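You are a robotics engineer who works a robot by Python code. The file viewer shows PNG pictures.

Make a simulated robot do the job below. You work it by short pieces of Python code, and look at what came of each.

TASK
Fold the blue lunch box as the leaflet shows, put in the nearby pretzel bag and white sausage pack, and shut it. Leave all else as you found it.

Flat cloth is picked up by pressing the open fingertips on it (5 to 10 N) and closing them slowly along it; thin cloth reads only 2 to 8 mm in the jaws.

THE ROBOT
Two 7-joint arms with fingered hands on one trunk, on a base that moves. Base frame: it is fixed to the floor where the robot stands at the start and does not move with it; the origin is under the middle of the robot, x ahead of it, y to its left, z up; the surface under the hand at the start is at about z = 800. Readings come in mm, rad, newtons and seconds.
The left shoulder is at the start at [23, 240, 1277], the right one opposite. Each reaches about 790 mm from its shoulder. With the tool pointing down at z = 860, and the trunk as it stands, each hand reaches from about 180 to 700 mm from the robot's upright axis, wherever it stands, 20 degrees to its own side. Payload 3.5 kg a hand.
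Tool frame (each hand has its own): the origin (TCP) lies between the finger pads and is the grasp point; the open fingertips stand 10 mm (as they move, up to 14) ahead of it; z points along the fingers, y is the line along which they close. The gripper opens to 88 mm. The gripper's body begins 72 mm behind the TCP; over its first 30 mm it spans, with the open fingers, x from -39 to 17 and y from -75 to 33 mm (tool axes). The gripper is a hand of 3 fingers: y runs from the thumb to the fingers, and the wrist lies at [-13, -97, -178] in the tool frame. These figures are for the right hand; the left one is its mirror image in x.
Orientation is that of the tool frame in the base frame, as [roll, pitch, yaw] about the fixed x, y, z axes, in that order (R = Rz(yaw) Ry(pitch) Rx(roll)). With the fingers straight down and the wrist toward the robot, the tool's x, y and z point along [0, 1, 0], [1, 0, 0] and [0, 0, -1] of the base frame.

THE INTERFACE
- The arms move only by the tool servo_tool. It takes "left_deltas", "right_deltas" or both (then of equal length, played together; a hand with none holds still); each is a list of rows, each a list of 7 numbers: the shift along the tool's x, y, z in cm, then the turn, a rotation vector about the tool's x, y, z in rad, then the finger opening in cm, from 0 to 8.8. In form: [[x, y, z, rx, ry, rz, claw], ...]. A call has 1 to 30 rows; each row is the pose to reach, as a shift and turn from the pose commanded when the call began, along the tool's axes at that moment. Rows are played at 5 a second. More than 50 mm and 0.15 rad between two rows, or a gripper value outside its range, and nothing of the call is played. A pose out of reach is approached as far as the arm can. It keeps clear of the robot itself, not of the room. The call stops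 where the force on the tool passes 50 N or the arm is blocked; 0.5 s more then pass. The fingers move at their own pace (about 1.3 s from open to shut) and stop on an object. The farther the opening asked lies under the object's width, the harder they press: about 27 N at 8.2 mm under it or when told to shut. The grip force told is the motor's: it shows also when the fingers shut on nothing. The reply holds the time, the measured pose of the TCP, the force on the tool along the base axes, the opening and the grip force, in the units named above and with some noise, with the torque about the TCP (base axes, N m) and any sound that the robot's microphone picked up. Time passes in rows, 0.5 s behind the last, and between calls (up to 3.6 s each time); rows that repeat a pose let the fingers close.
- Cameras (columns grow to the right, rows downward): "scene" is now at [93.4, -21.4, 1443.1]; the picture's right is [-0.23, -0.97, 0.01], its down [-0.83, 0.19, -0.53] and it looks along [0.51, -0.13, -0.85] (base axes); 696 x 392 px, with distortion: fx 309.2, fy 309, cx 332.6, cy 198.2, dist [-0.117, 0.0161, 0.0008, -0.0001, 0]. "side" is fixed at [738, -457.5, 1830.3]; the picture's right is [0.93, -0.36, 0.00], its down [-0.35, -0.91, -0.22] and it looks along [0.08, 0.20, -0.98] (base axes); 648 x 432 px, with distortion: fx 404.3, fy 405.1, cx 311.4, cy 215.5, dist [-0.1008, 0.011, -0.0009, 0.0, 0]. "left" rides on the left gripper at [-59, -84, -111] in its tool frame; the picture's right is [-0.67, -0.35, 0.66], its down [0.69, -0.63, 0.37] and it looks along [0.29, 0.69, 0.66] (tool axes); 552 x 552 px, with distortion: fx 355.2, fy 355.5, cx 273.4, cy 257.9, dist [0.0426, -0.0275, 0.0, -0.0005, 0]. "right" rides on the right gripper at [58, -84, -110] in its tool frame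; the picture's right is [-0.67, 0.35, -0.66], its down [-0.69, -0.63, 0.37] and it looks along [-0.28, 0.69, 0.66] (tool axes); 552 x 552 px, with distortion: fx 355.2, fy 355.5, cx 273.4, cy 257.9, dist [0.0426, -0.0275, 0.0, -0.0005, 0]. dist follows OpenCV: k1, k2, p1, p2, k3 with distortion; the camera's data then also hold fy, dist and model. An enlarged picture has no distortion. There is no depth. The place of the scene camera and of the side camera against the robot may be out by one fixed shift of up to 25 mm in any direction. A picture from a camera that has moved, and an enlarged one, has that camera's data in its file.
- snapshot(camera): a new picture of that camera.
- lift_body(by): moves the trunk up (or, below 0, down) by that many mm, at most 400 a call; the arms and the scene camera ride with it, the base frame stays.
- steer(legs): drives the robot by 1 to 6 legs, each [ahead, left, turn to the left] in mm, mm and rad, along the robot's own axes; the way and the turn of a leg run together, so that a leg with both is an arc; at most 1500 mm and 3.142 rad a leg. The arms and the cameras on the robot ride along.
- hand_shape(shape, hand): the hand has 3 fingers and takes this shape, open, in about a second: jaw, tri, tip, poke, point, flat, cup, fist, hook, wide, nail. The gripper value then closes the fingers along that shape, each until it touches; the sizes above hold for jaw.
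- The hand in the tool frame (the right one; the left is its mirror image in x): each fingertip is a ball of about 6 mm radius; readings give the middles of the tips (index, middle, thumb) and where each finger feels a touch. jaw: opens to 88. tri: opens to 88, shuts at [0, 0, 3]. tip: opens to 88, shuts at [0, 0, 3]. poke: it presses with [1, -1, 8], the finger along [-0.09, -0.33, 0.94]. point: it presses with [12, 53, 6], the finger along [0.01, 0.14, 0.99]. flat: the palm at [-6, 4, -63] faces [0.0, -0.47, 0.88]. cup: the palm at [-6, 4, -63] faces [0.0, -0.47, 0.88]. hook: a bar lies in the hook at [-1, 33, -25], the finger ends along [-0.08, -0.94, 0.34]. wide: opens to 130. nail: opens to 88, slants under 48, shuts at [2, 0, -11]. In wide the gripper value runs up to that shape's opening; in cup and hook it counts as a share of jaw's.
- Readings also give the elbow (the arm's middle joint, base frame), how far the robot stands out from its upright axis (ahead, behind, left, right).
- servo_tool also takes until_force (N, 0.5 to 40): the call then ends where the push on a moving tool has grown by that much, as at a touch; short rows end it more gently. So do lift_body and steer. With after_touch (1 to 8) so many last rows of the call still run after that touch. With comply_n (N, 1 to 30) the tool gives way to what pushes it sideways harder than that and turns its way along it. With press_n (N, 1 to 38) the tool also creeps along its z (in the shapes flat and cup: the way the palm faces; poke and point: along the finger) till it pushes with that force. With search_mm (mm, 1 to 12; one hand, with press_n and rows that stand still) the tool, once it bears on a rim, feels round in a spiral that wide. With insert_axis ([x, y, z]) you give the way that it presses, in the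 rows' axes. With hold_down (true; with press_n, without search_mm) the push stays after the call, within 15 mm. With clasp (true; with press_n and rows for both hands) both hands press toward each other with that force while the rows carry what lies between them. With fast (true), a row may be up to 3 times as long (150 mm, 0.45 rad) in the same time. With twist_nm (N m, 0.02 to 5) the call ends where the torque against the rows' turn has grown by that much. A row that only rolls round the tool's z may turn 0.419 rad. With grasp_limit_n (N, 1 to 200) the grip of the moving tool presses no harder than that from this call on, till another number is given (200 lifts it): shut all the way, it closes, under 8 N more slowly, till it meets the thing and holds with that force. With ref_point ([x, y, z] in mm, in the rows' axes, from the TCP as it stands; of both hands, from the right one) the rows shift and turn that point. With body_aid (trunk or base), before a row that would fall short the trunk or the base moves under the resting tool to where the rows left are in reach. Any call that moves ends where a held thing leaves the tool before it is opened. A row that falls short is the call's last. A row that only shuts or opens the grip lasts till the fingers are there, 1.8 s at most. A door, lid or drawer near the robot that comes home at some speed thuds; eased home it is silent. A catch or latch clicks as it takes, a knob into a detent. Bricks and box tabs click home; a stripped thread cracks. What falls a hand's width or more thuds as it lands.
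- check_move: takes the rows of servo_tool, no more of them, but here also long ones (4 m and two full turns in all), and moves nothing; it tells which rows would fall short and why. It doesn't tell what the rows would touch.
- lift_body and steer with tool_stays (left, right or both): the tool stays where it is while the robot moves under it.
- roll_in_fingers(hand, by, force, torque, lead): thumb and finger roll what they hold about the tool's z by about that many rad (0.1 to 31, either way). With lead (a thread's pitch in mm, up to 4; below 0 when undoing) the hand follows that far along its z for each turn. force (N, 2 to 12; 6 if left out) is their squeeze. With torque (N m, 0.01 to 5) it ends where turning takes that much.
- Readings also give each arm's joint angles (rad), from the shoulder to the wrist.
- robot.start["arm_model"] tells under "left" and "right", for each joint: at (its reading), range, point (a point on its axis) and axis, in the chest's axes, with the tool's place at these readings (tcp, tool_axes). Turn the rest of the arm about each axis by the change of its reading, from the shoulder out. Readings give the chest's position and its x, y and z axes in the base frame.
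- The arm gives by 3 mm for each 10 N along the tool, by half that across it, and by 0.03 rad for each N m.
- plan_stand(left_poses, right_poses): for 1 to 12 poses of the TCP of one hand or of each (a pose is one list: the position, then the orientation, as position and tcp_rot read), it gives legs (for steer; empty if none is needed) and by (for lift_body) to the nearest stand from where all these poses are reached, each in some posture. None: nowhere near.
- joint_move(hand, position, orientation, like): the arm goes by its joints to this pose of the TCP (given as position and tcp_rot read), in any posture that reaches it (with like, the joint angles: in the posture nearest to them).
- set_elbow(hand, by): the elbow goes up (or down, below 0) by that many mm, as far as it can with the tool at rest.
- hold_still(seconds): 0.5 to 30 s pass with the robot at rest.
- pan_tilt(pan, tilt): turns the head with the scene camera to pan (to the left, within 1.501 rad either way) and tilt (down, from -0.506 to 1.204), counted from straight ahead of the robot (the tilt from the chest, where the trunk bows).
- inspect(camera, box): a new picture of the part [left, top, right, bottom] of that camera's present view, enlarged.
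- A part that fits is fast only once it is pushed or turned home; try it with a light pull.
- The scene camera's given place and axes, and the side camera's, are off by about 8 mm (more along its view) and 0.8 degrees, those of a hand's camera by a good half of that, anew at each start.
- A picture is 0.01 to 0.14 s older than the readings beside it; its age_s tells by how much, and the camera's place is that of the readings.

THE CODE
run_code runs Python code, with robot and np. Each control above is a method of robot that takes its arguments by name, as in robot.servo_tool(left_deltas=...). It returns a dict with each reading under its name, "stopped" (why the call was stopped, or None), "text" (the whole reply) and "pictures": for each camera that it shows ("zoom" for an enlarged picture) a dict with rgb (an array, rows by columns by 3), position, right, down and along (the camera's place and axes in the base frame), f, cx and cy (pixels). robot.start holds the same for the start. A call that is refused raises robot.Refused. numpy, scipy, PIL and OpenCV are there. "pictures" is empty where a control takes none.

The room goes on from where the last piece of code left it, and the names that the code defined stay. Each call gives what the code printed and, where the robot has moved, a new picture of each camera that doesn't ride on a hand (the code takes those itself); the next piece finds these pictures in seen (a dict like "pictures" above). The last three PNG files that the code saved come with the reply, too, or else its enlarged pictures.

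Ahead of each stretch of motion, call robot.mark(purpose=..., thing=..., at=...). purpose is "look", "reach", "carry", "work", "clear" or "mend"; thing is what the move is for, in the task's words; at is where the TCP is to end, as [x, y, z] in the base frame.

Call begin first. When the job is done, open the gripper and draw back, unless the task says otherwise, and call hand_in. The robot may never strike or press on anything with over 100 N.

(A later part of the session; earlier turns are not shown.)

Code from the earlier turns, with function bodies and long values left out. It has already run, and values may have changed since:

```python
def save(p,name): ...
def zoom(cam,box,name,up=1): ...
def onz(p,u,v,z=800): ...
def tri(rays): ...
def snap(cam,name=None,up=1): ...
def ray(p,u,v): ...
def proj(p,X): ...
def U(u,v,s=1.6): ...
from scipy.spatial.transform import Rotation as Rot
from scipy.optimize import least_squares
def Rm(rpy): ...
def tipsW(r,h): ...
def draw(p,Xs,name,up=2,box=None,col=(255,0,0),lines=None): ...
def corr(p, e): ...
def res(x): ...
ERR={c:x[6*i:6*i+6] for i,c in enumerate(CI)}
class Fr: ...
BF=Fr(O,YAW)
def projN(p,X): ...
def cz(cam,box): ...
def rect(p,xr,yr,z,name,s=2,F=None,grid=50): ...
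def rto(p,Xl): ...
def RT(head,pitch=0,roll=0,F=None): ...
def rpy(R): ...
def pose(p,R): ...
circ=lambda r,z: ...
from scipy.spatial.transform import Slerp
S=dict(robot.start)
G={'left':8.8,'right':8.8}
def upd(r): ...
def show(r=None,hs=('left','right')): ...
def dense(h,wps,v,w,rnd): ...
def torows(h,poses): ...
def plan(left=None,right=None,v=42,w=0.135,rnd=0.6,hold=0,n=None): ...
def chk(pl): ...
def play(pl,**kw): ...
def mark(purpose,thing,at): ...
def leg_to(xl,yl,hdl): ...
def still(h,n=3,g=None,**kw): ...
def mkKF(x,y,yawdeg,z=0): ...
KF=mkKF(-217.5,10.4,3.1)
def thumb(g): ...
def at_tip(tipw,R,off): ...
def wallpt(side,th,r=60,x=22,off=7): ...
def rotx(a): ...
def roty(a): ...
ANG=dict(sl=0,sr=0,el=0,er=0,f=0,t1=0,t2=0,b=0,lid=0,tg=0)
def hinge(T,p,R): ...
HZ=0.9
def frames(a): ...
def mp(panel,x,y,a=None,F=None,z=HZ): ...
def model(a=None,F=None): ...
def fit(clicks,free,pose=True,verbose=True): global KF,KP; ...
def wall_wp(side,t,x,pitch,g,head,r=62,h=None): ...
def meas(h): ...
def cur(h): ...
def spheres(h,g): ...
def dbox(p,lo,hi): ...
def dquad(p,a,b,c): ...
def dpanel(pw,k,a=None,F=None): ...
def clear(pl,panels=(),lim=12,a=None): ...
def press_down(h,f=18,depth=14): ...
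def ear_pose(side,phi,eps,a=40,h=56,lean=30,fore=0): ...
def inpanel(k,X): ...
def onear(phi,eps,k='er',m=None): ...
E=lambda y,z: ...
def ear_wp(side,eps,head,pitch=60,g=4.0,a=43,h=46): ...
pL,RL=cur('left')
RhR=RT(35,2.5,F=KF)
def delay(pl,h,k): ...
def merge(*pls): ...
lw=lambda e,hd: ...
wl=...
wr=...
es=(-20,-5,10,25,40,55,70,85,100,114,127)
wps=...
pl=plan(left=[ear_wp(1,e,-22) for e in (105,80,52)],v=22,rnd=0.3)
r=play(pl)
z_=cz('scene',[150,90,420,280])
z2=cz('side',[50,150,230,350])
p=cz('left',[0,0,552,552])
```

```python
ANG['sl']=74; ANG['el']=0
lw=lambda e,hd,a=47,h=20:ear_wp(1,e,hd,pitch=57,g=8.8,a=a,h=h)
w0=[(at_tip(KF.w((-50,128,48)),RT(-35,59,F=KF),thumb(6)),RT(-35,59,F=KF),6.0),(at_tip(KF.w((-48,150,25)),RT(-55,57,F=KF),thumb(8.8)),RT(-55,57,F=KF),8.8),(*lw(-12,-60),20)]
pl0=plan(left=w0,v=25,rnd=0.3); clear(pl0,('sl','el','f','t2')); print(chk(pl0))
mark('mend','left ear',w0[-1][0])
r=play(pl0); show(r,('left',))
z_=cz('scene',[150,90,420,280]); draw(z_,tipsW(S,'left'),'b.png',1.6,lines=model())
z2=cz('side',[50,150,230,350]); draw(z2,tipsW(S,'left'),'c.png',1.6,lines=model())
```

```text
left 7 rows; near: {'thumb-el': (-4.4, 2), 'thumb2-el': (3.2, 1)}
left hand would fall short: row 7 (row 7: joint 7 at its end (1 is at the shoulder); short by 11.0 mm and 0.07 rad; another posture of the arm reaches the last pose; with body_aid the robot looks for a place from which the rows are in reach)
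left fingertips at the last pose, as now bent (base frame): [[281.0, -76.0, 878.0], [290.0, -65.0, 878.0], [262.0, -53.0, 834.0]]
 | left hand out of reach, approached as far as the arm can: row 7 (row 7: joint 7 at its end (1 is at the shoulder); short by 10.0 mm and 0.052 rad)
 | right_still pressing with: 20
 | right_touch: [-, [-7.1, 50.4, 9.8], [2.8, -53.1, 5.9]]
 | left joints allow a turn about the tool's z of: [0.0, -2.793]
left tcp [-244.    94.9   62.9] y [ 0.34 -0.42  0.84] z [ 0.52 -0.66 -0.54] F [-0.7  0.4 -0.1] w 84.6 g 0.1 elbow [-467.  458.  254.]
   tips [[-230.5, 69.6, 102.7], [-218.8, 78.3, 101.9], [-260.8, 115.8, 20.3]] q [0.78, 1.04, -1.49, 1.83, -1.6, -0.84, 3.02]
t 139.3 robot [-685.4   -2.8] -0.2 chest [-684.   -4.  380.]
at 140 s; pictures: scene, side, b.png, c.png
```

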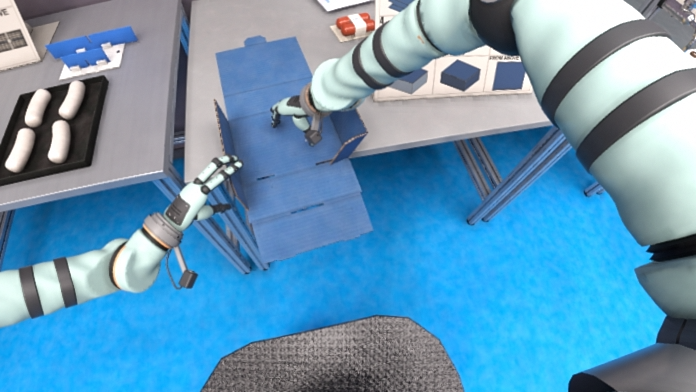

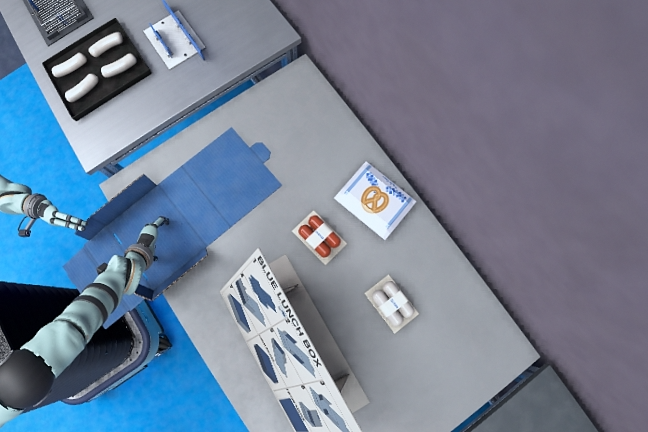

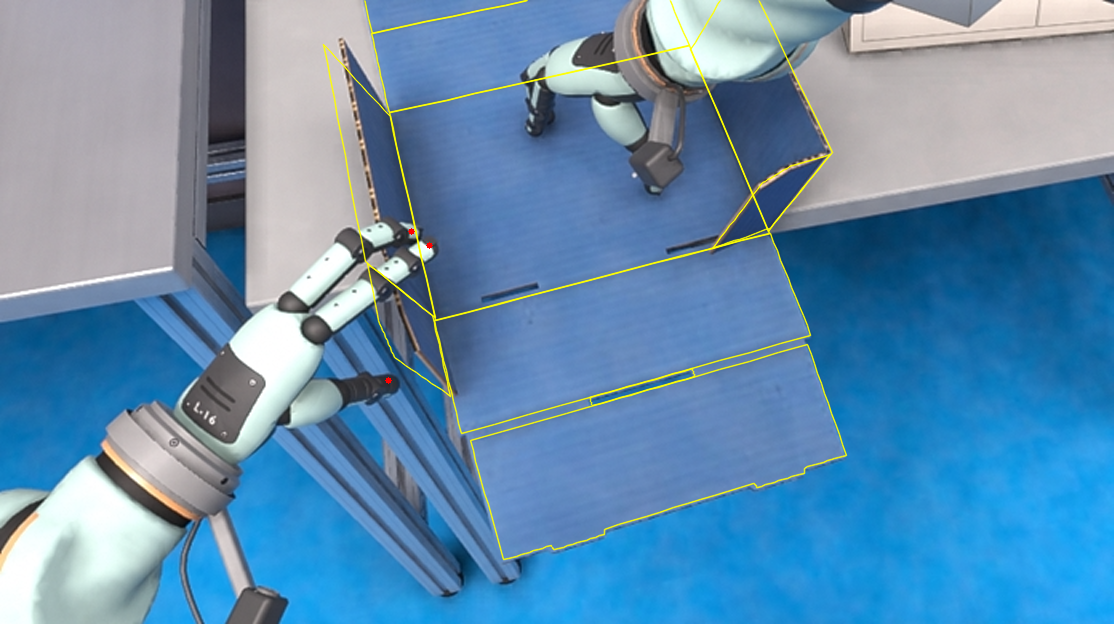

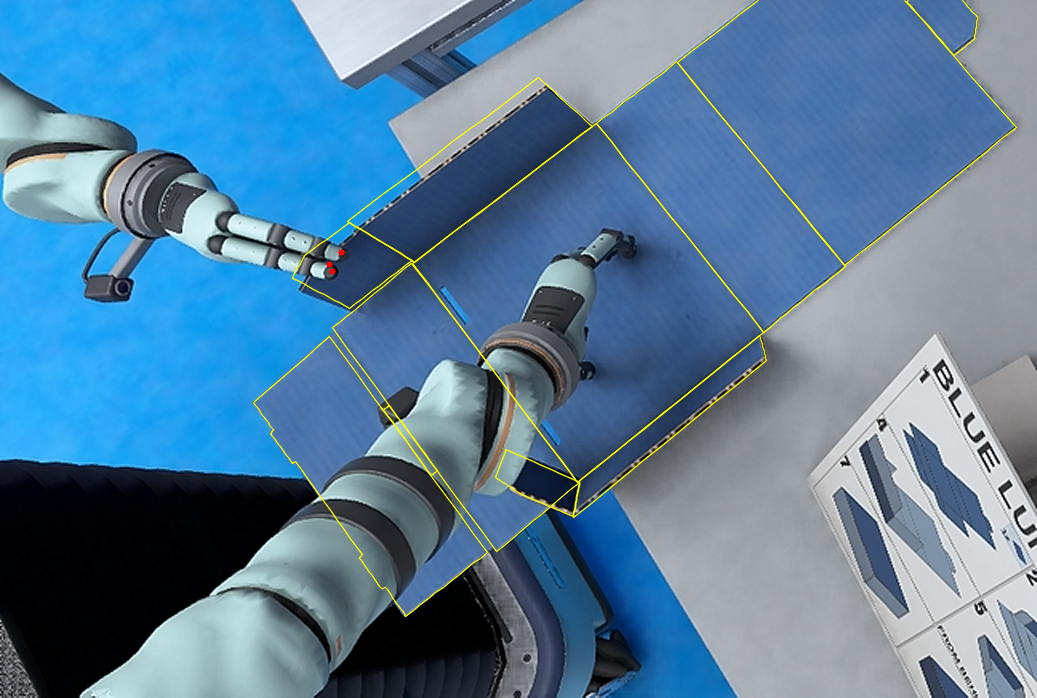

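```python
ANG['sl']=81; ANG['el']=0
fit([(z_,1.6,[('sl',173,189.5,342,39),('el',-58,115,451,395),('el',-58,177.3,415,349)]),(z2,1.6,[('sl',173,189.5,546,87),('el',-58,115,351,309),('el',-58,177.3,301,290)])],['sl','el'],pose=False)
ANG['sl']=84
es=(-12,0,15,30,45,60,75,90,103,115,127)
wps=[lw(e,np.interp(e,[-12,110],[-54,-24]),a=46,h=19) for e in es]
pl=plan(left=wps,v=15,rnd=0.3,hold=1); clear(pl,('sl','f','t2','base')); print(chk(pl))
print(np.round([KF.l(p+R@thumb(g)) for p,R,g in pl['left']]))
```

```text
pose [-201.8  -22.7    5.4] {'sl': 83.4, 'sr': 61.6, 'el': 1.5, 'er': 69.4, 'f': -4.2, 't1': 0.0, 't2': 0.0, 'b': 0.0, 'lid': 0.0, 'tg': 0.0} 
res [-0.1 -1.5  1.4 -0.3  0.1  0.3  0.4  0.8 -0.4  0.4 -1.8 -0.7]
left 11 rows; near: {'palm-sl': (8.9, 9)}
every row is in reach
left fingertips at the last pose, as now bent (base frame): [[386.0, -92.0, 908.0], [388.0, -78.0, 907.0], [332.0, -82.0, 825.0]]
[[-44. 136.  19.]
 [-45. 121.  19.]
 [-45. 107.  21.]
 [-41.  93.  22.]
 [-33.  82.  23.]
 [-22.  74.  24.]
 [-10.  69.  25.]
 [  3.  68.  25.]
 [ 16.  71.  24.]
 [ 22.  73.  24.]
 [ 22.  73.  24.]]
at 142 s; pictures: scene, side
```

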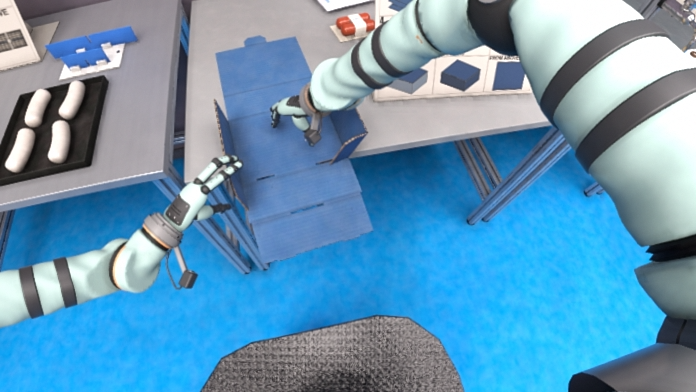

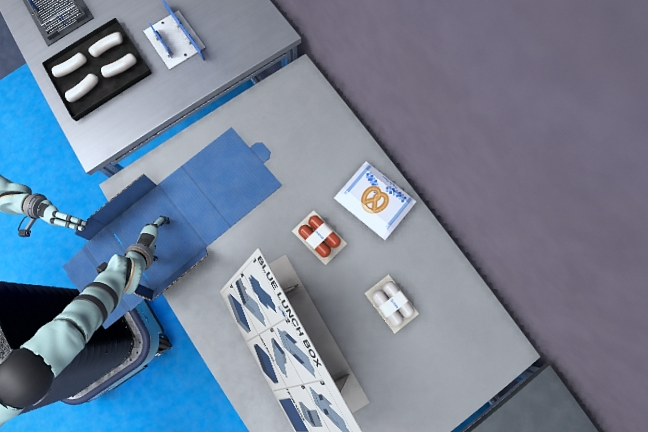

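```python
mark('work','left ear',wps[-1][0])
r=play({'left':pl['left'][:6]}); show(r)
z_=cz('scene',[150,90,420,280]); draw(z_,tipsW(S,'left'),'b.png',1.6,lines=model(dict(ANG,el=68)))
z2=cz('side',[50,150,230,350]); draw(z2,tipsW(S,'left'),'c.png',1.6,lines=model(dict(ANG,el=68)))
```

```text
| left_touch: [-, -, [-0.5, -47.5, 5.1]]
 | right_still pressing with: 20
 | right_touch: [-, [-7.2, 52.8, 9.4], [2.7, -53.4, 5.6]]
 | left joints allow a turn about the tool's z of: [2.618, -1.745]
left tcp [-208.    36.2   66.9] y [ 0.48 -0.26  0.84] z [ 0.74 -0.4  -0.55] F [-1.   1.6 -0.1] w 84.0 g 0.2 elbow [-473.  398.  181.]
   tips [[-185.6, 17.9, 106.5], [-178.2, 30.5, 105.8], [-231.4, 48.2, 23.8]] q [0.66, 0.74, -1.3, 1.86, -0.9, -1.02, 2.26]
right tcp [-106.2  -31.1    4.2] y [0.71 0.7  0.03] z [ 0.03  0.01 -1.  ] F [ 3.5 -2.6 19. ] w 76.6 g 0.1 elbow [-323. -234.  402.]
   tips [[-75.0, 5.8, 8.0], [-64.9, -2.7, 8.1], [-139.8, -65.0, 8.3]] q [1.76, 0.37, -2.36, 1.22, 2.79, 0.02, -0.53]
t 143.7 robot [-685.4   -2.8] -0.2 chest [-683.   -3.  380.]
at 144 s; pictures: scene, side, b.png, c.png
```

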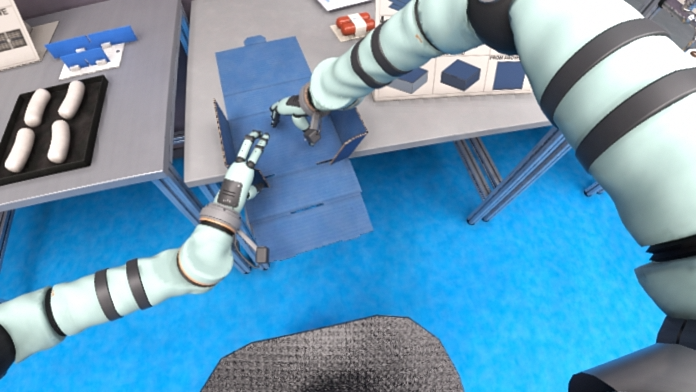

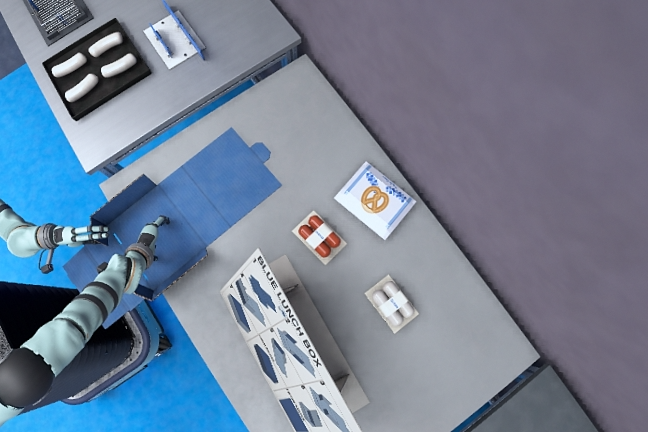

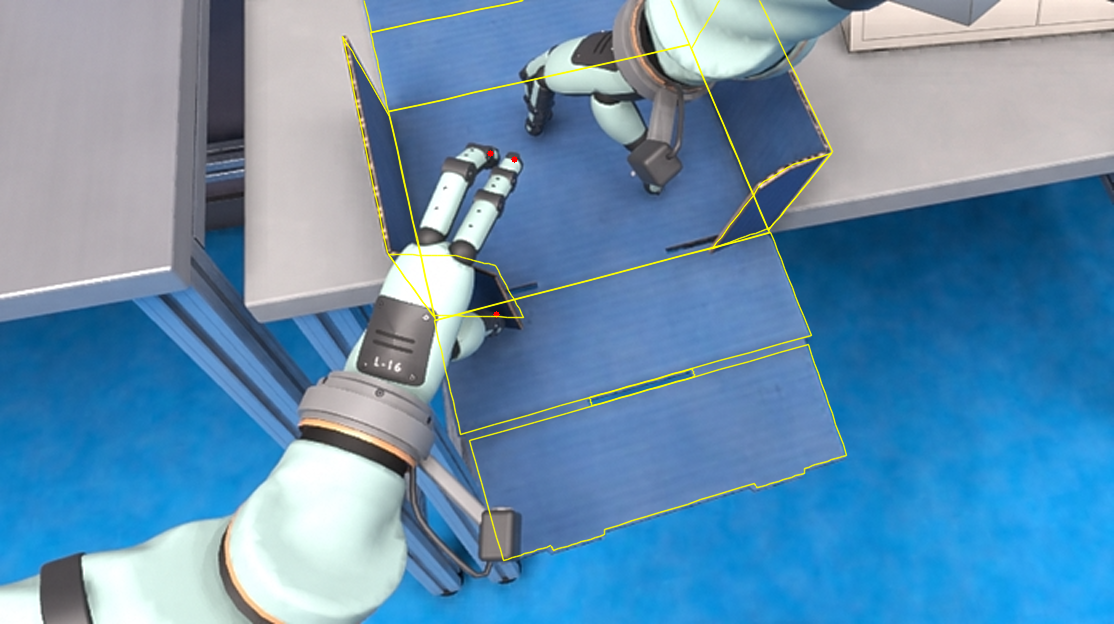

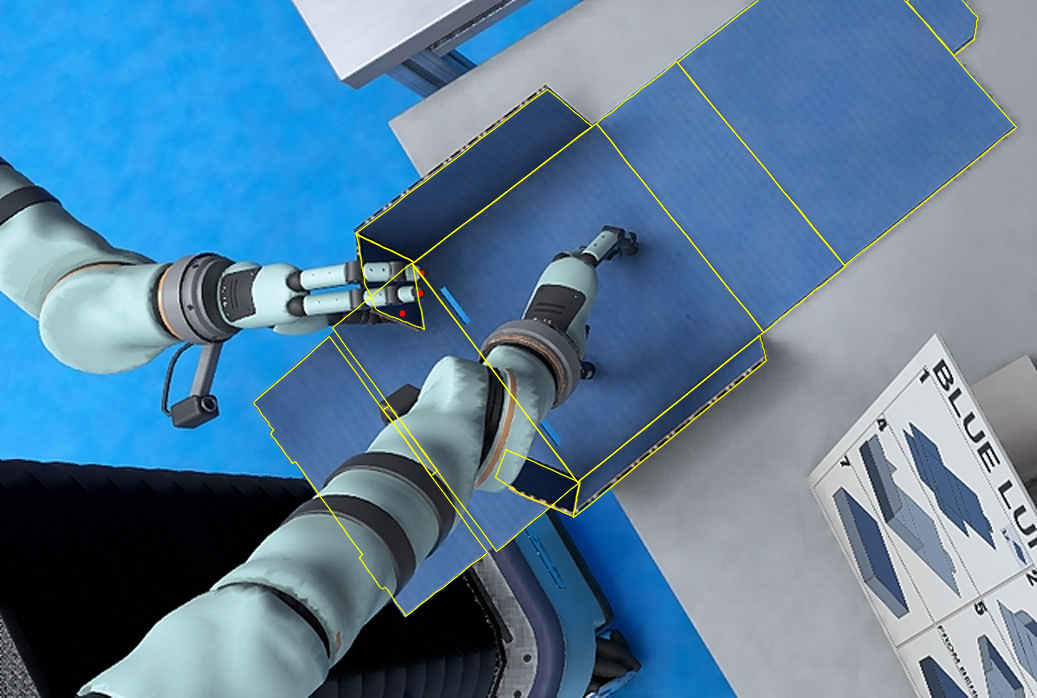

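```python
wps=[lw(e,np.interp(e,[62,115],[-34,-20]),a=46,h=19) for e in (78,92,105,117,128)]
pl=plan(left=wps,v=13,rnd=0.3,hold=1); clear(pl,('sl','f','t2','base'))
r=play(pl); show(r)
z2=cz('side',[90,170,190,290]); draw(z2,tipsW(S,'left'),'a.png',1.6,lines=model(dict(ANG,el=127)))
pl=plan(left=[lw(e,-22,a=46,h=19) for e in (105,80,52)],v=22,rnd=0.3)
r=play(pl); show(r,('left',)); ANG['el']=67
z_=cz('scene',[150,90,420,280]); draw(z_,tipsW(S,'left'),'b.png',1.6,lines=model())
z2=cz('side',[50,150,230,350]); draw(z2,tipsW(S,'left'),'c.png',1.6,lines=model())
```

```text
left 6 rows; near: {'palm-sl': (11.1, 5)}
 | left_touch: [-, -, [3.7, -48.6, 5.0]]
 | right_still pressing with: 20
 | right_touch: [-, [-7.1, 51.2, 9.8], [3.7, -52.8, 5.4]]
 | left joints allow a turn about the tool's z of: [2.618, -1.396]
left tcp [-160.2   45.6   67.4] y [ 0.52 -0.14  0.84] z [ 0.82 -0.21 -0.54] F [-1.3  0.1  0.8] w 77.5 g 0.1 elbow [-469.  362.  157.]
   tips [[-134.5, 33.2, 107.3], [-130.2, 47.2, 106.6], [-184.7, 51.7, 26.5]] q [0.64, 0.59, -1.19, 1.72, -0.76, -1.16, 2.17]
right tcp [-106.  -31.    4.] y [0.71 0.7  0.03] z [ 0.03  0.02 -1.  ] F [ 1.8 -1.6 20.6] w 77.2 g 0.0 elbow [-324. -230.  400.]
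   tips [[-75.2, 6.0, 8.6], [-65.0, -3.1, 8.8], [-139.9, -64.8, 8.4]] q [1.76, 0.38, -2.35, 1.22, 2.78, 0.02, -0.53]
t 148.6 robot [-685.4   -2.8] -0.2 chest [-685.   -4.  379.]
 | right_still pressing with: 20
 | right_touch: [-, [-7.2, 51.9, 9.8], [2.9, -52.8, 5.6]]
 | left joints allow a turn about the tool's z of: [2.618, -1.571]
left tcp [-217.8   49.7   65.9] y [ 0.52 -0.16  0.84] z [ 0.8  -0.24 -0.54] F [ 0.4  0.4 -0.4] w 85.8 g 0.1 elbow [-498.  384.  154.]
   tips [[-192.3, 36.4, 105.6], [-187.5, 50.3, 104.9], [-242.8, 57.8, 23.3]] q [0.54, 0.66, -1.22, 1.9, -0.8, -1.22, 2.13]
t 150.4 robot [-685.4   -2.8] -0.2 chest [-685.   -3.  379.]
at 151 s; pictures: scene, side, a.png, b.png, c.png
```

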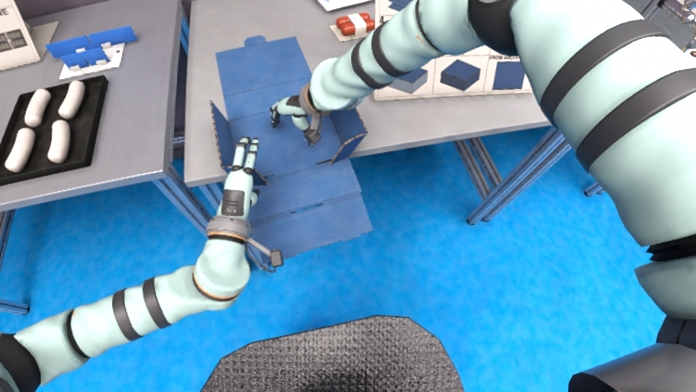

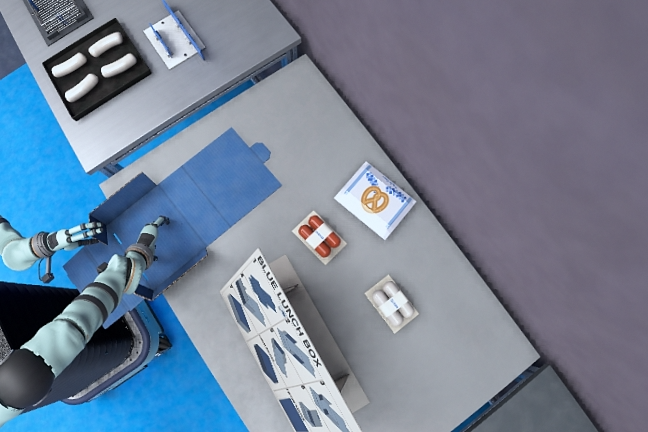

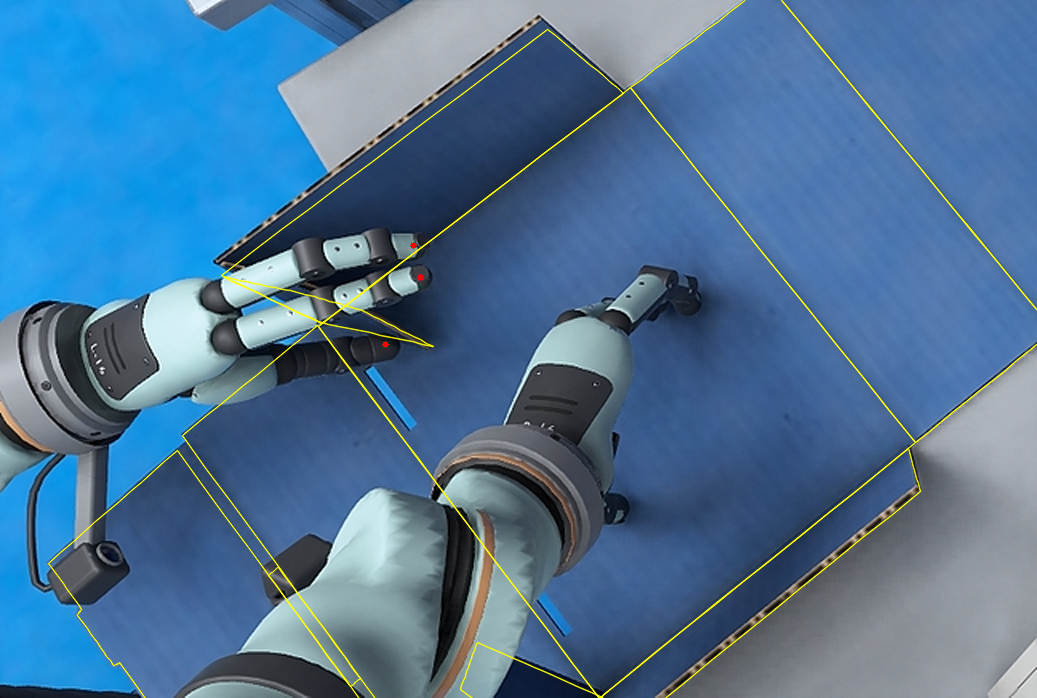

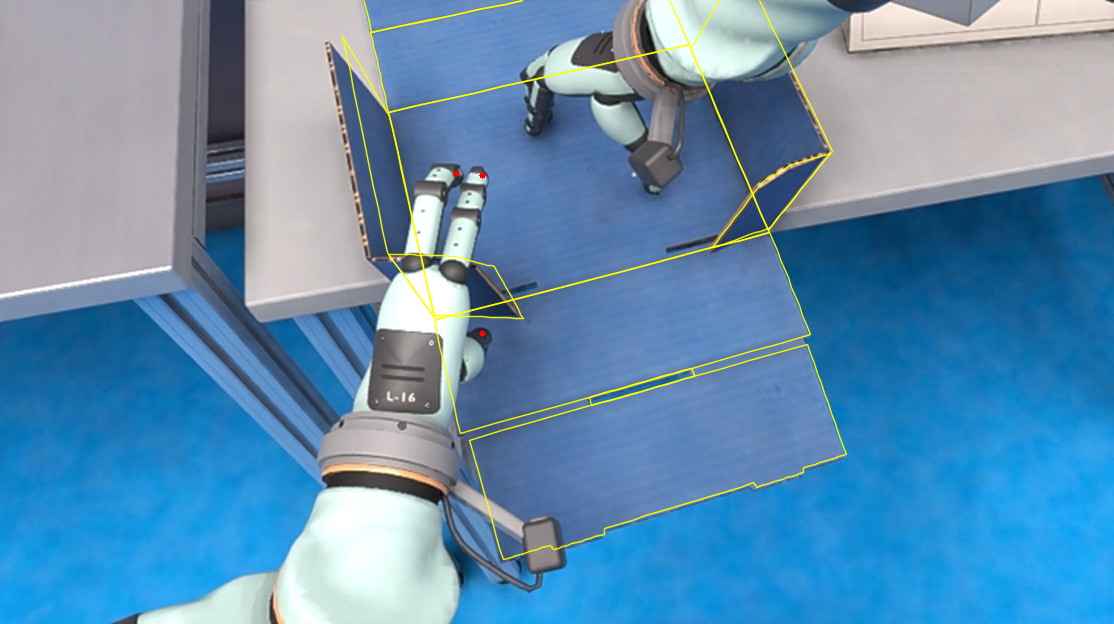

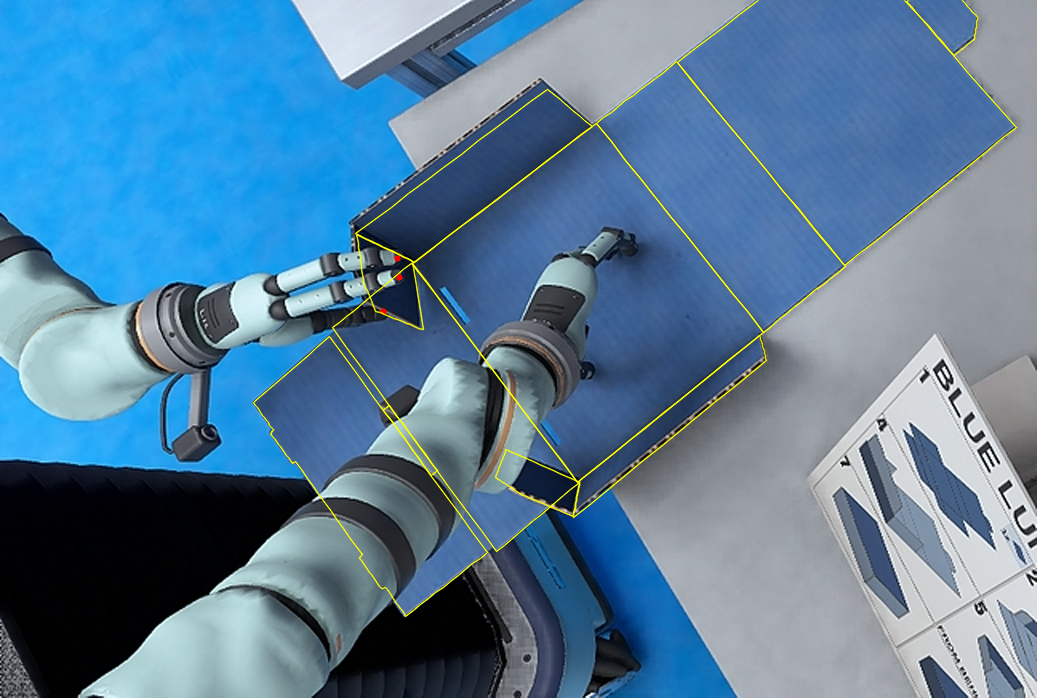

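```python
ANG['sl']=76; ANG['el']=64
fit([(z_,1.6,[('sl',173,189.5,328,43),('sl',0.5,189.5,369,261),('el',-58,115,521,315)]),(z2,1.6,[('sl',173,189.5,541,80),('sl',0.5,189.5,351,225),('el',-58,115,420,327)])],['sl','el'],pose=False)
AM=robot.start['arm_model']
def chest(): return np.array(S['chest position'],float),np.array(S['chest axes'],float).T
def fk(h,q,ch=None):
    m=AM[h]; Rr=np.eye(3); t=np.zeros(3); pts=[]
    for i in range(7):
        p=np.array(m['point'][i]); pts.append(Rr@p+t)
        ax=np.array(m['axis'][i]); Ri=Rot.from_rotvec(ax/np.linalg.norm(ax)*(q[i]-m['at'][i])).as_matrix()
        t=Rr@(p-Ri@p)+t; Rr=Rr@Ri
    cp,cR=ch or chest()
    return cp+cR@(Rr@np.array(m['tcp'])+t), cR@Rr@np.array(m['tool_axes']).T, cp+np.array(pts)@cR.T
for h in('left','right'):
    p,R,pts=fk(h,S[h+'_joint angles']); print(h,(p-meas(h)[0]).round(1),Rot.from_matrix(R.T@meas(h)[1]).magnitude().round(3),BF.l(pts).round(0).tolist(),BF.l(S[h+'_elbow']))
def ik(h,p,R,q0,ch=None,elbow=None,wq=3.0):
    rg=np.array(AM[h]['range']); q0=np.clip(q0,rg[:,0]+.01,rg[:,1]-.01)
    def rs(q):
        pp,RR,pts=fk(h,q,ch); r=np.r_[pp-p,200*Rot.from_matrix(R.T@RR).as_rotvec(),wq*(q-q0)*0.3]
        if elbow is not None: r=np.r_[r,0.02*(BF.l(pts[3])[2]-elbow)]
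        return r
    s=least_squares(rs,q0,bounds=(rg[:,0],rg[:,1])); return s.x,np.linalg.norm(s.fun[:6])
def chest_at(x,y,hd=0):
    cp,cR=chest(); x0,y0,h0=S['robot x, y, heading']; Rz=Rot.from_euler('z',np.radians(hd)+BF.yaw-h0).as_matrix()
    return np.r_[BF.w((x,y,0))[:2],0]+Rz@(cp-[x0,y0,0]),Rz@cR
def sidepinch(phi,x=146,h=54,lean=20,F=None,side=-1):
    F=F or KF; t=np.radians(phi); P=F.w((x,side*(112+h*np.cos(t)),HZ+h*np.sin(t)))
    n=np.array([0,-side*np.sin(t),np.cos(t)]); up=np.array([0,side*np.cos(t),np.sin(t)]); l=np.radians(lean)
    z=-up*np.cos(l)+np.array([np.sin(l),0,0]); R=F.R@np.array([np.cross(n,z),n,z]).T
    return P-3*R[:,2],R
ch=chest_at(-615,-3); FX=mkKF(-185,110,0)
for nm,(p,R) in dict(grasp=sidepinch(62),end=sidepinch(90,F=FX)).items():
    for q0 in([0.85,0.2,-0.7,1.3,0.7,-1.3,0.9],S['right_joint angles'],[1,.7,-1.5,1,.2,1.3,.3]):
        q,e=ik('right',p,R,np.array(q0),ch); print(nm,q.round(2),round(e,1),BF.l(fk('right',q,ch)[2][[3,5]]).round(0).tolist())
```

```text
pose [-201.8  -22.7    5.4] {'sl': 77.0, 'sr': 61.6, 'el': 67.8, 'er': 69.4, 'f': -4.2, 't1': 0.0, 't2': 0.0, 'b': 0.0, 'lid': 0.0, 'tg': 0.0} 
res [ 0.2 -1.7  1.  -2.  -1.2 -1.7 -0.2  0.3 -1.6 -0.4 -1.4 -0.5]
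Traceback (most recent call last):
  File "code56", line 14, in <module>
    p,R,pts=fk(h,S[h+'_joint angles']); print(h,(p-meas(h)[0]).round(1),Rot.from_matrix(R.T@meas(h)[1]).magnitude().round(3),BF.l(pts).round(0).tolist(),BF.l(S[h+'_elbow']))
                                                                        ^^^^^^^^^^^^^^^^^^^^^^^^^^^^^^^^^^^^^^^^^^^^^^^^^
AttributeError: 'float' object has no attribute 'round'
at 151 s; pictures: none, as the robot has not moved
```

```python
for h in('left','right'):
    p,R,pts=fk(h,S[h+'_joint angles']); print(h,(p-meas(h)[0]).round(1),round(Rot.from_matrix(R.T@meas(h)[1]).magnitude(),3),BF.l(pts).round(0).tolist(),BF.l(S[h+'_elbow']))
def ik(h,p,R,q0,ch=None,elbow=None,wq=3.0):
    rg=np.array(AM[h]['range']); q0=np.clip(q0,rg[:,0]+.01,rg[:,1]-.01)
    def rs(q):
        pp,RR,pts=fk(h,q,ch); r=np.r_[pp-p,200*Rot.from_matrix(R.T@RR).as_rotvec(),wq*(q-q0)*0.3]
        if elbow is not None: r=np.r_[r,0.02*(BF.l(pts[3])[2]-elbow)]
        return r
    s=least_squares(rs,q0,bounds=(rg[:,0],rg[:,1])); return s.x,np.linalg.norm(s.fun[:6])
def chest_at(x,y,hd=0):
    cp,cR=chest(); x0,y0,h0=S['robot x, y, heading']; Rz=Rot.from_euler('z',np.radians(hd)+BF.yaw-h0).as_matrix()
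    return np.r_[BF.w((x,y,0))[:2],0]+Rz@(cp-[x0,y0,0]),Rz@cR
def sidepinch(phi,x=146,h=54,lean=20,F=None,side=-1):
    F=F or KF; t=np.radians(phi); P=F.w((x,side*(112+h*np.cos(t)),HZ+h*np.sin(t)))
    n=np.array([0,-side*np.sin(t),np.cos(t)]); up=np.array([0,side*np.cos(t),np.sin(t)]); l=np.radians(lean)
    z=-up*np.cos(l)+np.array([np.sin(l),0,0]); R=F.R@np.array([np.cross(n,z),n,z]).T
    return P-3*R[:,2],R
ch=chest_at(-615,-3); FX=mkKF(-185,110,0)
for nm,(p,R) in dict(grasp=sidepinch(62),end=sidepinch(90,F=FX)).items():
    for q0 in([0.85,0.2,-0.7,1.3,0.7,-1.3,0.9],S['right_joint angles'],[1,.7,-1.5,1,.2,1.3,.3]):
        q,e=ik('right',p,R,np.array(q0),ch); print(nm,q.round(2),round(e,1),BF.l(fk('right',q,ch)[2][[3,5]]).round(0).tolist())
```

```text
left [-2.5  1.   2.1] 0.003 [[-646.0, 170.0, 376.0], [-635.0, 237.0, 378.0], [-598.0, 288.0, 313.0], [-500.0, 385.0, 151.0], [-461.0, 306.0, 114.0], [-410.0, 121.0, 83.0], [-357.0, 105.0, 87.0]] [-498.137  384.448  153.9  ]
right [-2.3  0.5  0.6] 0.003 [[-647.0, -176.0, 376.0], [-626.0, -237.0, 397.0], [-536.0, -239.0, 405.0], [-323.0, -230.0, 399.0], [-257.0, -195.0, 339.0], [-173.0, -111.0, 185.0], [-148.0, -86.0, 143.0]] [-320.754 -231.456  401.2  ]
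grasp [ 0.72  0.25  0.16  1.03  1.89 -1.78 -1.21] 0.0 [[-364.0, -295.0, 158.0], [-78.0, -317.0, 157.0]]
grasp [ 1.61  0.63 -2.57  1.04  0.75  1.27 -0.01] 0.0 [[-265.0, -322.0, 375.0], [-78.0, -317.0, 157.0]]
grasp [ 1.29  0.84 -1.76  1.05 -0.03  0.98  0.45] 0.0 [[-301.0, -388.0, 323.0], [-78.0, -317.0, 157.0]]
end [ 0.93  0.27 -0.56  1.22  1.37 -1.32 -0.68] 0.0 [[-322.0, -265.0, 197.0], [-89.0, -99.0, 229.0]]
end [ 1.66  0.52 -1.97  1.23  2.53 -0.32 -1.18] 0.0 [[-254.0, -271.0, 389.0], [-89.0, -99.0, 229.0]]
end [ 1.83  0.4  -2.31  1.22  0.4   0.29  0.92] 0.0 [[-254.0, -229.0, 425.0], [-89.0, -99.0, 229.0]]
at 151 s; pictures: none, as the robot has not moved
```

```python
DX=BF.R@np.array([70,0,0.])
FA=mkKF(-185,90,0)
def fg(g): return np.array([0,g*5+6,2.5])
def Kpose(F,tip,x,z,pitch,head,g,y=0):
    R=RT(head,pitch,F=F); return (at_tip(F.w((x,y,z)),R,fg(g) if tip=='f' else thumb(g)),R,g)
Pg,Rg=sidepinch(62)
mark('reach','right side wall',Pg)
pR,RR=cur('right')
r=play(plan(right=[(pR+[0,0,45],RR,7.5)],v=25))
r=upd(robot.set_elbow(hand='right',by=-190)); show(r,('right',))
pR,RR=cur('right'); pL,RL=cur('left')
W0=Kpose(FA,'f',-175,-34,55,-55,6.0,y=62)
wl=[(pL+BF.R@[-50,60,12],RT(-30,57),8.0),(BF.w((-390,200,45)),RT(-50,55),6.5),(W0[0]-DX,W0[1],6.0)]
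wr=[(pR+[0,0,60],Slerp([0,1],Rot.from_matrix([RR,Rg]))(0.25).as_matrix(),5.5),(Pg-Rg[:,2]*62-DX+[0,0,8],Rg,4.0)]
pl=plan(left=wl,right=wr,rnd=0.5); clear(pl,('sl','el','sr','er','f','t2')); print(chk(pl))
```

```text
| right hand out of reach, approached as far as the arm can: row 1
right tcp [-106.1  -32.5   45.8] y [0.71 0.7  0.04] z [ 0.03  0.02 -1.  ] F [ 0.3 -1.1  0.1] w 79.7 g 0.1 elbow [-325. -231.  439.]
   tips [[-80.9, -0.7, 42.0], [-68.7, -9.5, 44.7], [-137.5, -63.1, 40.9]] q [1.86, 0.42, -2.38, 1.33, 2.78, 0.04, -0.49]
t 152.4 robot [-685.4   -2.8] -0.2 chest [-682.   -4.  380.]
left 10 rows; near: {}
right 10 rows; near: {}
left hand would fall short: row 6, 7, 8, 9, 10 (row 6: joint 7 at its end (1 is at the shoulder); short by 5.0 mm and 0.017 rad; another posture of the arm reaches the last pose; with body_aid the robot looks for a place from which the rows are in reach)
left fingertips at the last pose, as now bent (base frame): [[72.0, -52.0, 778.0], [82.0, -42.0, 777.0], [32.0, -10.0, 697.0]]
right fingertips at the last pose, as now bent (base frame): [[422.0, -256.0, 924.0], [435.0, -252.0, 932.0], [451.0, -326.0, 888.0]]
at 153 s; pictures: scene, side
```

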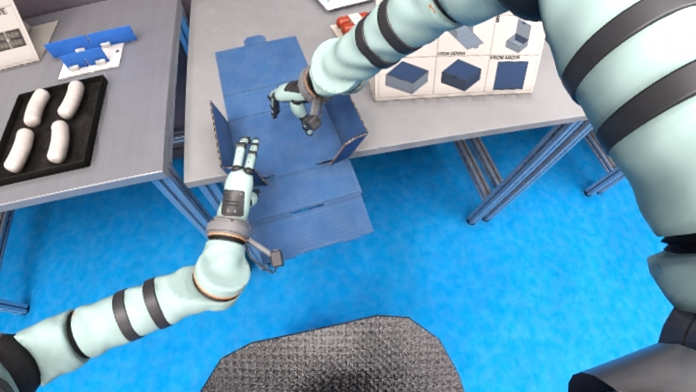

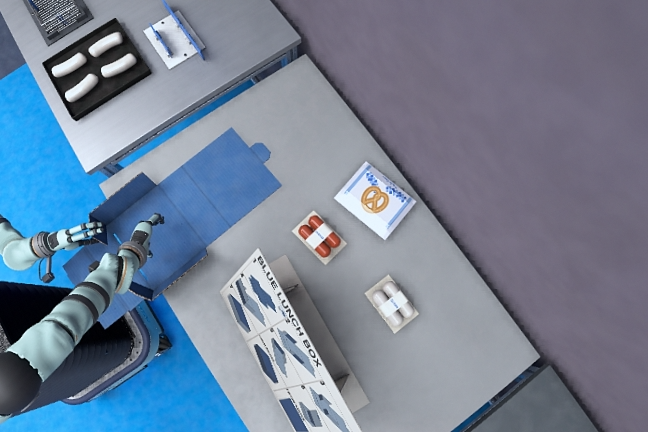

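```python
def stroke(FA,FX):
    return [Kpose(FA,'f',-175,-34,55,-55,6.0,y=62),Kpose(FA,'f',-142,-26,55,-52,6),Kpose(FA,'f',-118,38,68,-46,6),Kpose(FA,'f',-85,78,80,-40,6),Kpose(FA,'t',-56,32,86,-36,6),Kpose(FA,'t',-36,44,86,-32,6.4),Kpose(FA,'t',-9,50,80,-28,7),
    Kpose(FX,'t',-9,50,80,-28,7),Kpose(FX,'t',-9,50,55,-20,7.6),Kpose(FX,'t',-9,45,35,-12,6.8),Kpose(FX,'t',-9,36,17,-6,4.8),Kpose(FX,'t',-9,32,0,0,1)]
def interp(ps,k=3):
    out=[]
    for a,b in zip(ps[:-1],ps[1:]):
        sl=Slerp([0,1],Rot.from_matrix([a[1],b[1]]))
        out+=[(a[0]+(b[0]-a[0])*t,sl(t).as_matrix(),a[2]+(b[2]-a[2])*t) for t in np.arange(k)/k]
    return out+[ps[-1]]
ps=interp(stroke(FA,FX))
for q0 in ([0.1,0.3,0,1.7,2.3,-1.0,-1.0],[0.1,0.6,-.5,1.7,-.6,1.0,1.0],[0.1,0.3,0,1.7,0.5,1.0,0]):
    q=np.array(q0); print('start',q0)
    for i,(p,R,g) in enumerate(ps):
        q,e=ik('left',p,R,q,ch)
        if i%3==0: print(i//3,q.round(2),round(e,1),BF.l(fk('left',q,ch)[2][[3,5]]).round(0).tolist())
```

```text
start [0.1, 0.3, 0, 1.7, 2.3, -1.0, -1.0]
0 [-0.45  0.17  0.07  1.63  2.45 -1.46 -1.65] 0.0 [[-716.0, 284.0, 111.0], [-478.0, 343.0, -39.0]]
1 [-0.43  0.02  0.    1.7   2.24 -1.29 -1.66] 0.0 [[-707.0, 239.0, 102.0], [-455.0, 274.0, -31.0]]
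2 [-0.42 -0.07  0.02  1.75  2.41 -1.33 -1.72] 0.0 [[-702.0, 211.0, 101.0], [-445.0, 255.0, -18.0]]
3 [-0.34 -0.18  0.06  1.69  2.56 -1.38 -1.82] 0.0 [[-674.0, 182.0, 95.0], [-416.0, 229.0, -21.0]]
4 [-0.24 -0.25  0.09  1.65  2.6  -1.37 -1.88] 0.0 [[-645.0, 164.0, 91.0], [-382.0, 208.0, -16.0]]
5 [-0.22 -0.31  0.11  1.68  2.54 -1.29 -1.92] 0.0 [[-637.0, 149.0, 93.0], [-370.0, 198.0, -2.0]]
6 [-0.19 -0.35  0.11  1.75  2.32 -1.08 -1.91] 0.0 [[-627.0, 136.0, 95.0], [-353.0, 189.0, 26.0]]
7 [-0.18 -0.31  0.13  1.76  2.35 -1.08 -1.88] 0.0 [[-627.0, 149.0, 91.0], [-353.0, 209.0, 26.0]]
8 [-0.24 -0.4   0.01  2.06  1.29 -0.71 -1.24] 0.0 [[-637.0, 119.0, 104.0], [-357.0, 183.0, 110.0]]
9 [-0.16 -0.4  -0.11  2.13  0.36 -0.83 -0.36] 0.0 [[-617.0, 117.0, 101.0], [-338.0, 153.0, 160.0]]
10 [-0.02 -0.4  -0.12  2.1   0.1  -1.24  0.11] 0.0 [[-581.0, 116.0, 99.0], [-309.0, 135.0, 188.0]]
11 [ 0.13 -0.4  -0.1   2.05  0.11 -1.7   0.45] 0.0 [[-545.0, 115.0, 100.0], [-280.0, 123.0, 212.0]]
start [0.1, 0.6, -0.5, 1.7, -0.6, 1.0, 1.0]
0 [-0.38  0.62 -0.39  1.64 -0.76  1.03  0.42] 0.0 [[-690.0, 399.0, 146.0], [-478.0, 343.0, -39.0]]
1 [-0.32  0.5  -0.46  1.71 -0.77  0.8   0.51] 0.0 [[-679.0, 367.0, 122.0], [-455.0, 274.0, -31.0]]
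2 [-0.35  0.38 -0.38  1.76 -0.71  0.91  0.4 ] 0.0 [[-688.0, 335.0, 112.0], [-445.0, 255.0, -18.0]]
3 [-0.29  0.23 -0.32  1.7  -0.66  1.04  0.25] 0.0 [[-670.0, 296.0, 94.0], [-416.0, 229.0, -22.0]]
4 [-0.21  0.14 -0.29  1.65 -0.64  1.06  0.2 ] 0.0 [[-644.0, 271.0, 83.0], [-382.0, 208.0, -16.0]]
5 [-0.19  0.09 -0.26  1.68 -0.62  0.97  0.2 ] 0.0 [[-639.0, 257.0, 81.0], [-370.0, 198.0, -2.0]]
6 [-0.16  0.07 -0.25  1.76 -0.61  0.71  0.3 ] 0.0 [[-629.0, 249.0, 78.0], [-353.0, 189.0, 26.0]]
7 [-0.16  0.11 -0.23  1.76 -0.59  0.73  0.33] 0.0 [[-630.0, 262.0, 79.0], [-353.0, 209.0, 26.0]]
8 [-0.11  0.26 -0.4   2.07 -0.37 -0.21  0.62] 0.0 [[-616.0, 303.0, 83.0], [-357.0, 183.0, 110.0]]
9 [ 0.    0.2  -0.43  2.14 -0.04 -0.89  0.64] 0.0 [[-580.0, 285.0, 77.0], [-338.0, 154.0, 160.0]]
10 [ 0.09  0.03 -0.35  2.11  0.16 -1.38  0.66] 0.0 [[-553.0, 235.0, 74.0], [-309.0, 135.0, 188.0]]
11 [ 0.16 -0.19 -0.22  2.05  0.26 -1.81  0.71] 0.0 [[-532.0, 172.0, 83.0], [-280.0, 123.0, 212.0]]
start [0.1, 0.3, 0, 1.7, 0.5, 1.0, 0]
0 [-0.2   0.88 -0.77  1.65 -0.17  0.96  0.02] 0.0 [[-634.0, 455.0, 174.0], [-478.0, 343.0, -39.0]]
1 [-0.16  0.73 -0.78  1.71 -0.11  0.71  0.04] 0.0 [[-628.0, 423.0, 143.0], [-455.0, 274.0, -31.0]]
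2 [-0.2   0.64 -0.68  1.77 -0.1   0.84 -0.05] 0.0 [[-641.0, 403.0, 131.0], [-445.0, 255.0, -18.0]]
3 [-0.16  0.51 -0.62  1.7  -0.11  0.99 -0.15] 0.0 [[-630.0, 368.0, 109.0], [-416.0, 229.0, -22.0]]
4 [-0.09  0.41 -0.58  1.66 -0.1   1.03 -0.2 ] 0.0 [[-610.0, 344.0, 95.0], [-382.0, 208.0, -16.0]]
5 [-0.08  0.36 -0.54  1.69 -0.06  0.94 -0.21] 0.0 [[-607.0, 331.0, 90.0], [-370.0, 198.0, -2.0]]
6 [-0.07  0.31 -0.48  1.76  0.04  0.67 -0.19] 0.0 [[-603.0, 318.0, 86.0], [-353.0, 189.0, 26.0]]
7 [-0.08  0.36 -0.46  1.77  0.05  0.69 -0.16] 0.0 [[-605.0, 332.0, 90.0], [-353.0, 209.0, 26.0]]
8 [-0.15  0.16 -0.33  2.06  0.2  -0.2  -0.03] 0.0 [[-627.0, 275.0, 80.0], [-357.0, 183.0, 110.0]]
9 [-0.11 -0.12 -0.25  2.13  0.16 -0.82  0.09] 0.0 [[-611.0, 193.0, 79.0], [-338.0, 153.0, 160.0]]
10 [-0.01 -0.34 -0.16  2.1   0.1  -1.26  0.19] 0.0 [[-579.0, 133.0, 92.0], [-309.0, 135.0, 188.0]]
11 [ 0.13 -0.4  -0.1   2.05  0.11 -1.7   0.45] 0.0 [[-545.0, 115.0, 100.0], [-280.0, 123.0, 212.0]]
at 153 s; pictures: none, as the robot has not moved
```

```python
sc=corr(robot.snapshot(camera='scene')['pictures']['scene'],ERR['scene'])
x0_,y0_,h0_=S['robot x, y, heading']; RF=Fr((x0_,y0_),h0_,0)
for z in(800,850,900,950):
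    print(z,[RF.l(onz(sc,u,v,z))[:2].round(0).tolist() for u,v in((202,391),(226,353),(270,331),(380,317),(412,319),(440,345),(461,391))])
print(S['chest position'],BF.l(sc['position']))
p=corr(robot.snapshot(camera='side')['pictures']['side'],ERR['side'])
for z in(250,850,900): print(z,[RF.l(onz(p,u,v,z))[:2].round(0).tolist() for u,v in((0,283),(75,290))])
```

```text
800 [[129.0, 191.0], [177.0, 148.0], [197.0, 75.0], [180.0, -105.0], [164.0, -156.0], [114.0, -188.0], [40.0, -198.0]]
850 [[130.0, 173.0], [174.0, 134.0], [192.0, 67.0], [176.0, -95.0], [162.0, -141.0], [117.0, -171.0], [50.0, -180.0]]
900 [[132.0, 155.0], [171.0, 120.0], [187.0, 60.0], [173.0, -86.0], [160.0, -127.0], [120.0, -153.0], [60.0, -161.0]]
950 [[133.0, 136.0], [168.0, 105.0], [182.0, 53.0], [170.0, -76.0], [159.0, -113.0], [123.0, -136.0], [70.0, -143.0]]
[-135.0, -255.0, 1180.7] [-540.061   -6.652  529.847]
250 [[-211.0, 403.0], [58.0, 192.0]]
850 [[173.0, 105.0], [340.0, -26.0]]
900 [[205.0, 81.0], [364.0, -45.0]]
at 155 s; pictures: none, as the robot has not moved
```

```python
DX=BF.R@np.array([70,-72,0.])
pR,RR=cur('right'); pL,RL=cur('left')
up=pR+[0,0,70]
qa,e=ik('right',up,RR,np.array(S['right_joint angles'])); 
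Ppre=Pg-Rg[:,2]*62+[0,0,18]
qb,e2=ik('right',Ppre-DX,Rg,np.array([0.75,0.35,-0.2,1.2,1.8,-1.6,-1.1])); print(qa.round(2),qb.round(2),e,e2,BF.l(fk('right',qb)[2][3]))
tr=[(*fk('right',qa+(qb-qa)*t)[:2],7.5) for t in np.linspace(0,1,12)]
print(np.round([BF.l(t[0]) for t in tr]).tolist()); clear({'right':tr},('sl','el','sr','er','base'))
st_=[(p-DX,R,g) for p,R,g in stroke(FA,FX)]
for mid in ([(pL+BF.R@[-45,45,25],RT(-25,45),8.0),(BF.w((-350,200,120)),RT(-50,15),6.5),(BF.w((-400,260,70)),RT(-65,30),6.0)],
            [(pL+BF.R@[-45,45,25],RT(-25,45),8.0),(BF.w((-360,210,90)),RT(-45,25),6.5),(BF.w((-410,250,30)),RT(-60,38),6.0)]):
    print(chk({'left':mid+st_}))
```

```text
[ 2.03  0.49 -2.39  1.43  2.83 -0.04 -0.44] [ 0.69  0.38 -0.11  1.37  1.96 -1.57 -0.96] 0.001092243944683939 0.0014672854235707946 [-440.79  -327.011  160.429]
[[-106.0, -33.0, 116.0], [-160.0, 28.0, 95.0], [-207.0, 77.0, 94.0], [-241.0, 112.0, 108.0], [-260.0, 135.0, 129.0], [-264.0, 144.0, 152.0], [-253.0, 140.0, 173.0], [-231.0, 120.0, 187.0], [-202.0, 86.0, 190.0], [-171.0, 36.0, 180.0], [-146.0, -28.0, 157.0], [-133.0, -104.0, 121.0]]
right 12 rows; near: {'mid-sl': (10.3, 2), 'thumb-el': (9.1, 2), 'thumb2-other': (-13.7, 3), 'thenar-other': (-4.5, 2), 'palm-other': (9.7, 2), 'thumb-other': (-2.2, 4)}
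every row is in reach
left fingertips at the last pose, as now bent (base frame): [[284.0, 35.0, 833.0], [281.0, 48.0, 831.0], [186.0, 16.0, 834.0]]
every row is in reach
left fingertips at the last pose, as now bent (base frame): [[284.0, 35.0, 833.0], [281.0, 48.0, 831.0], [186.0, 16.0, 834.0]]
at 157 s; pictures: scene, side
```

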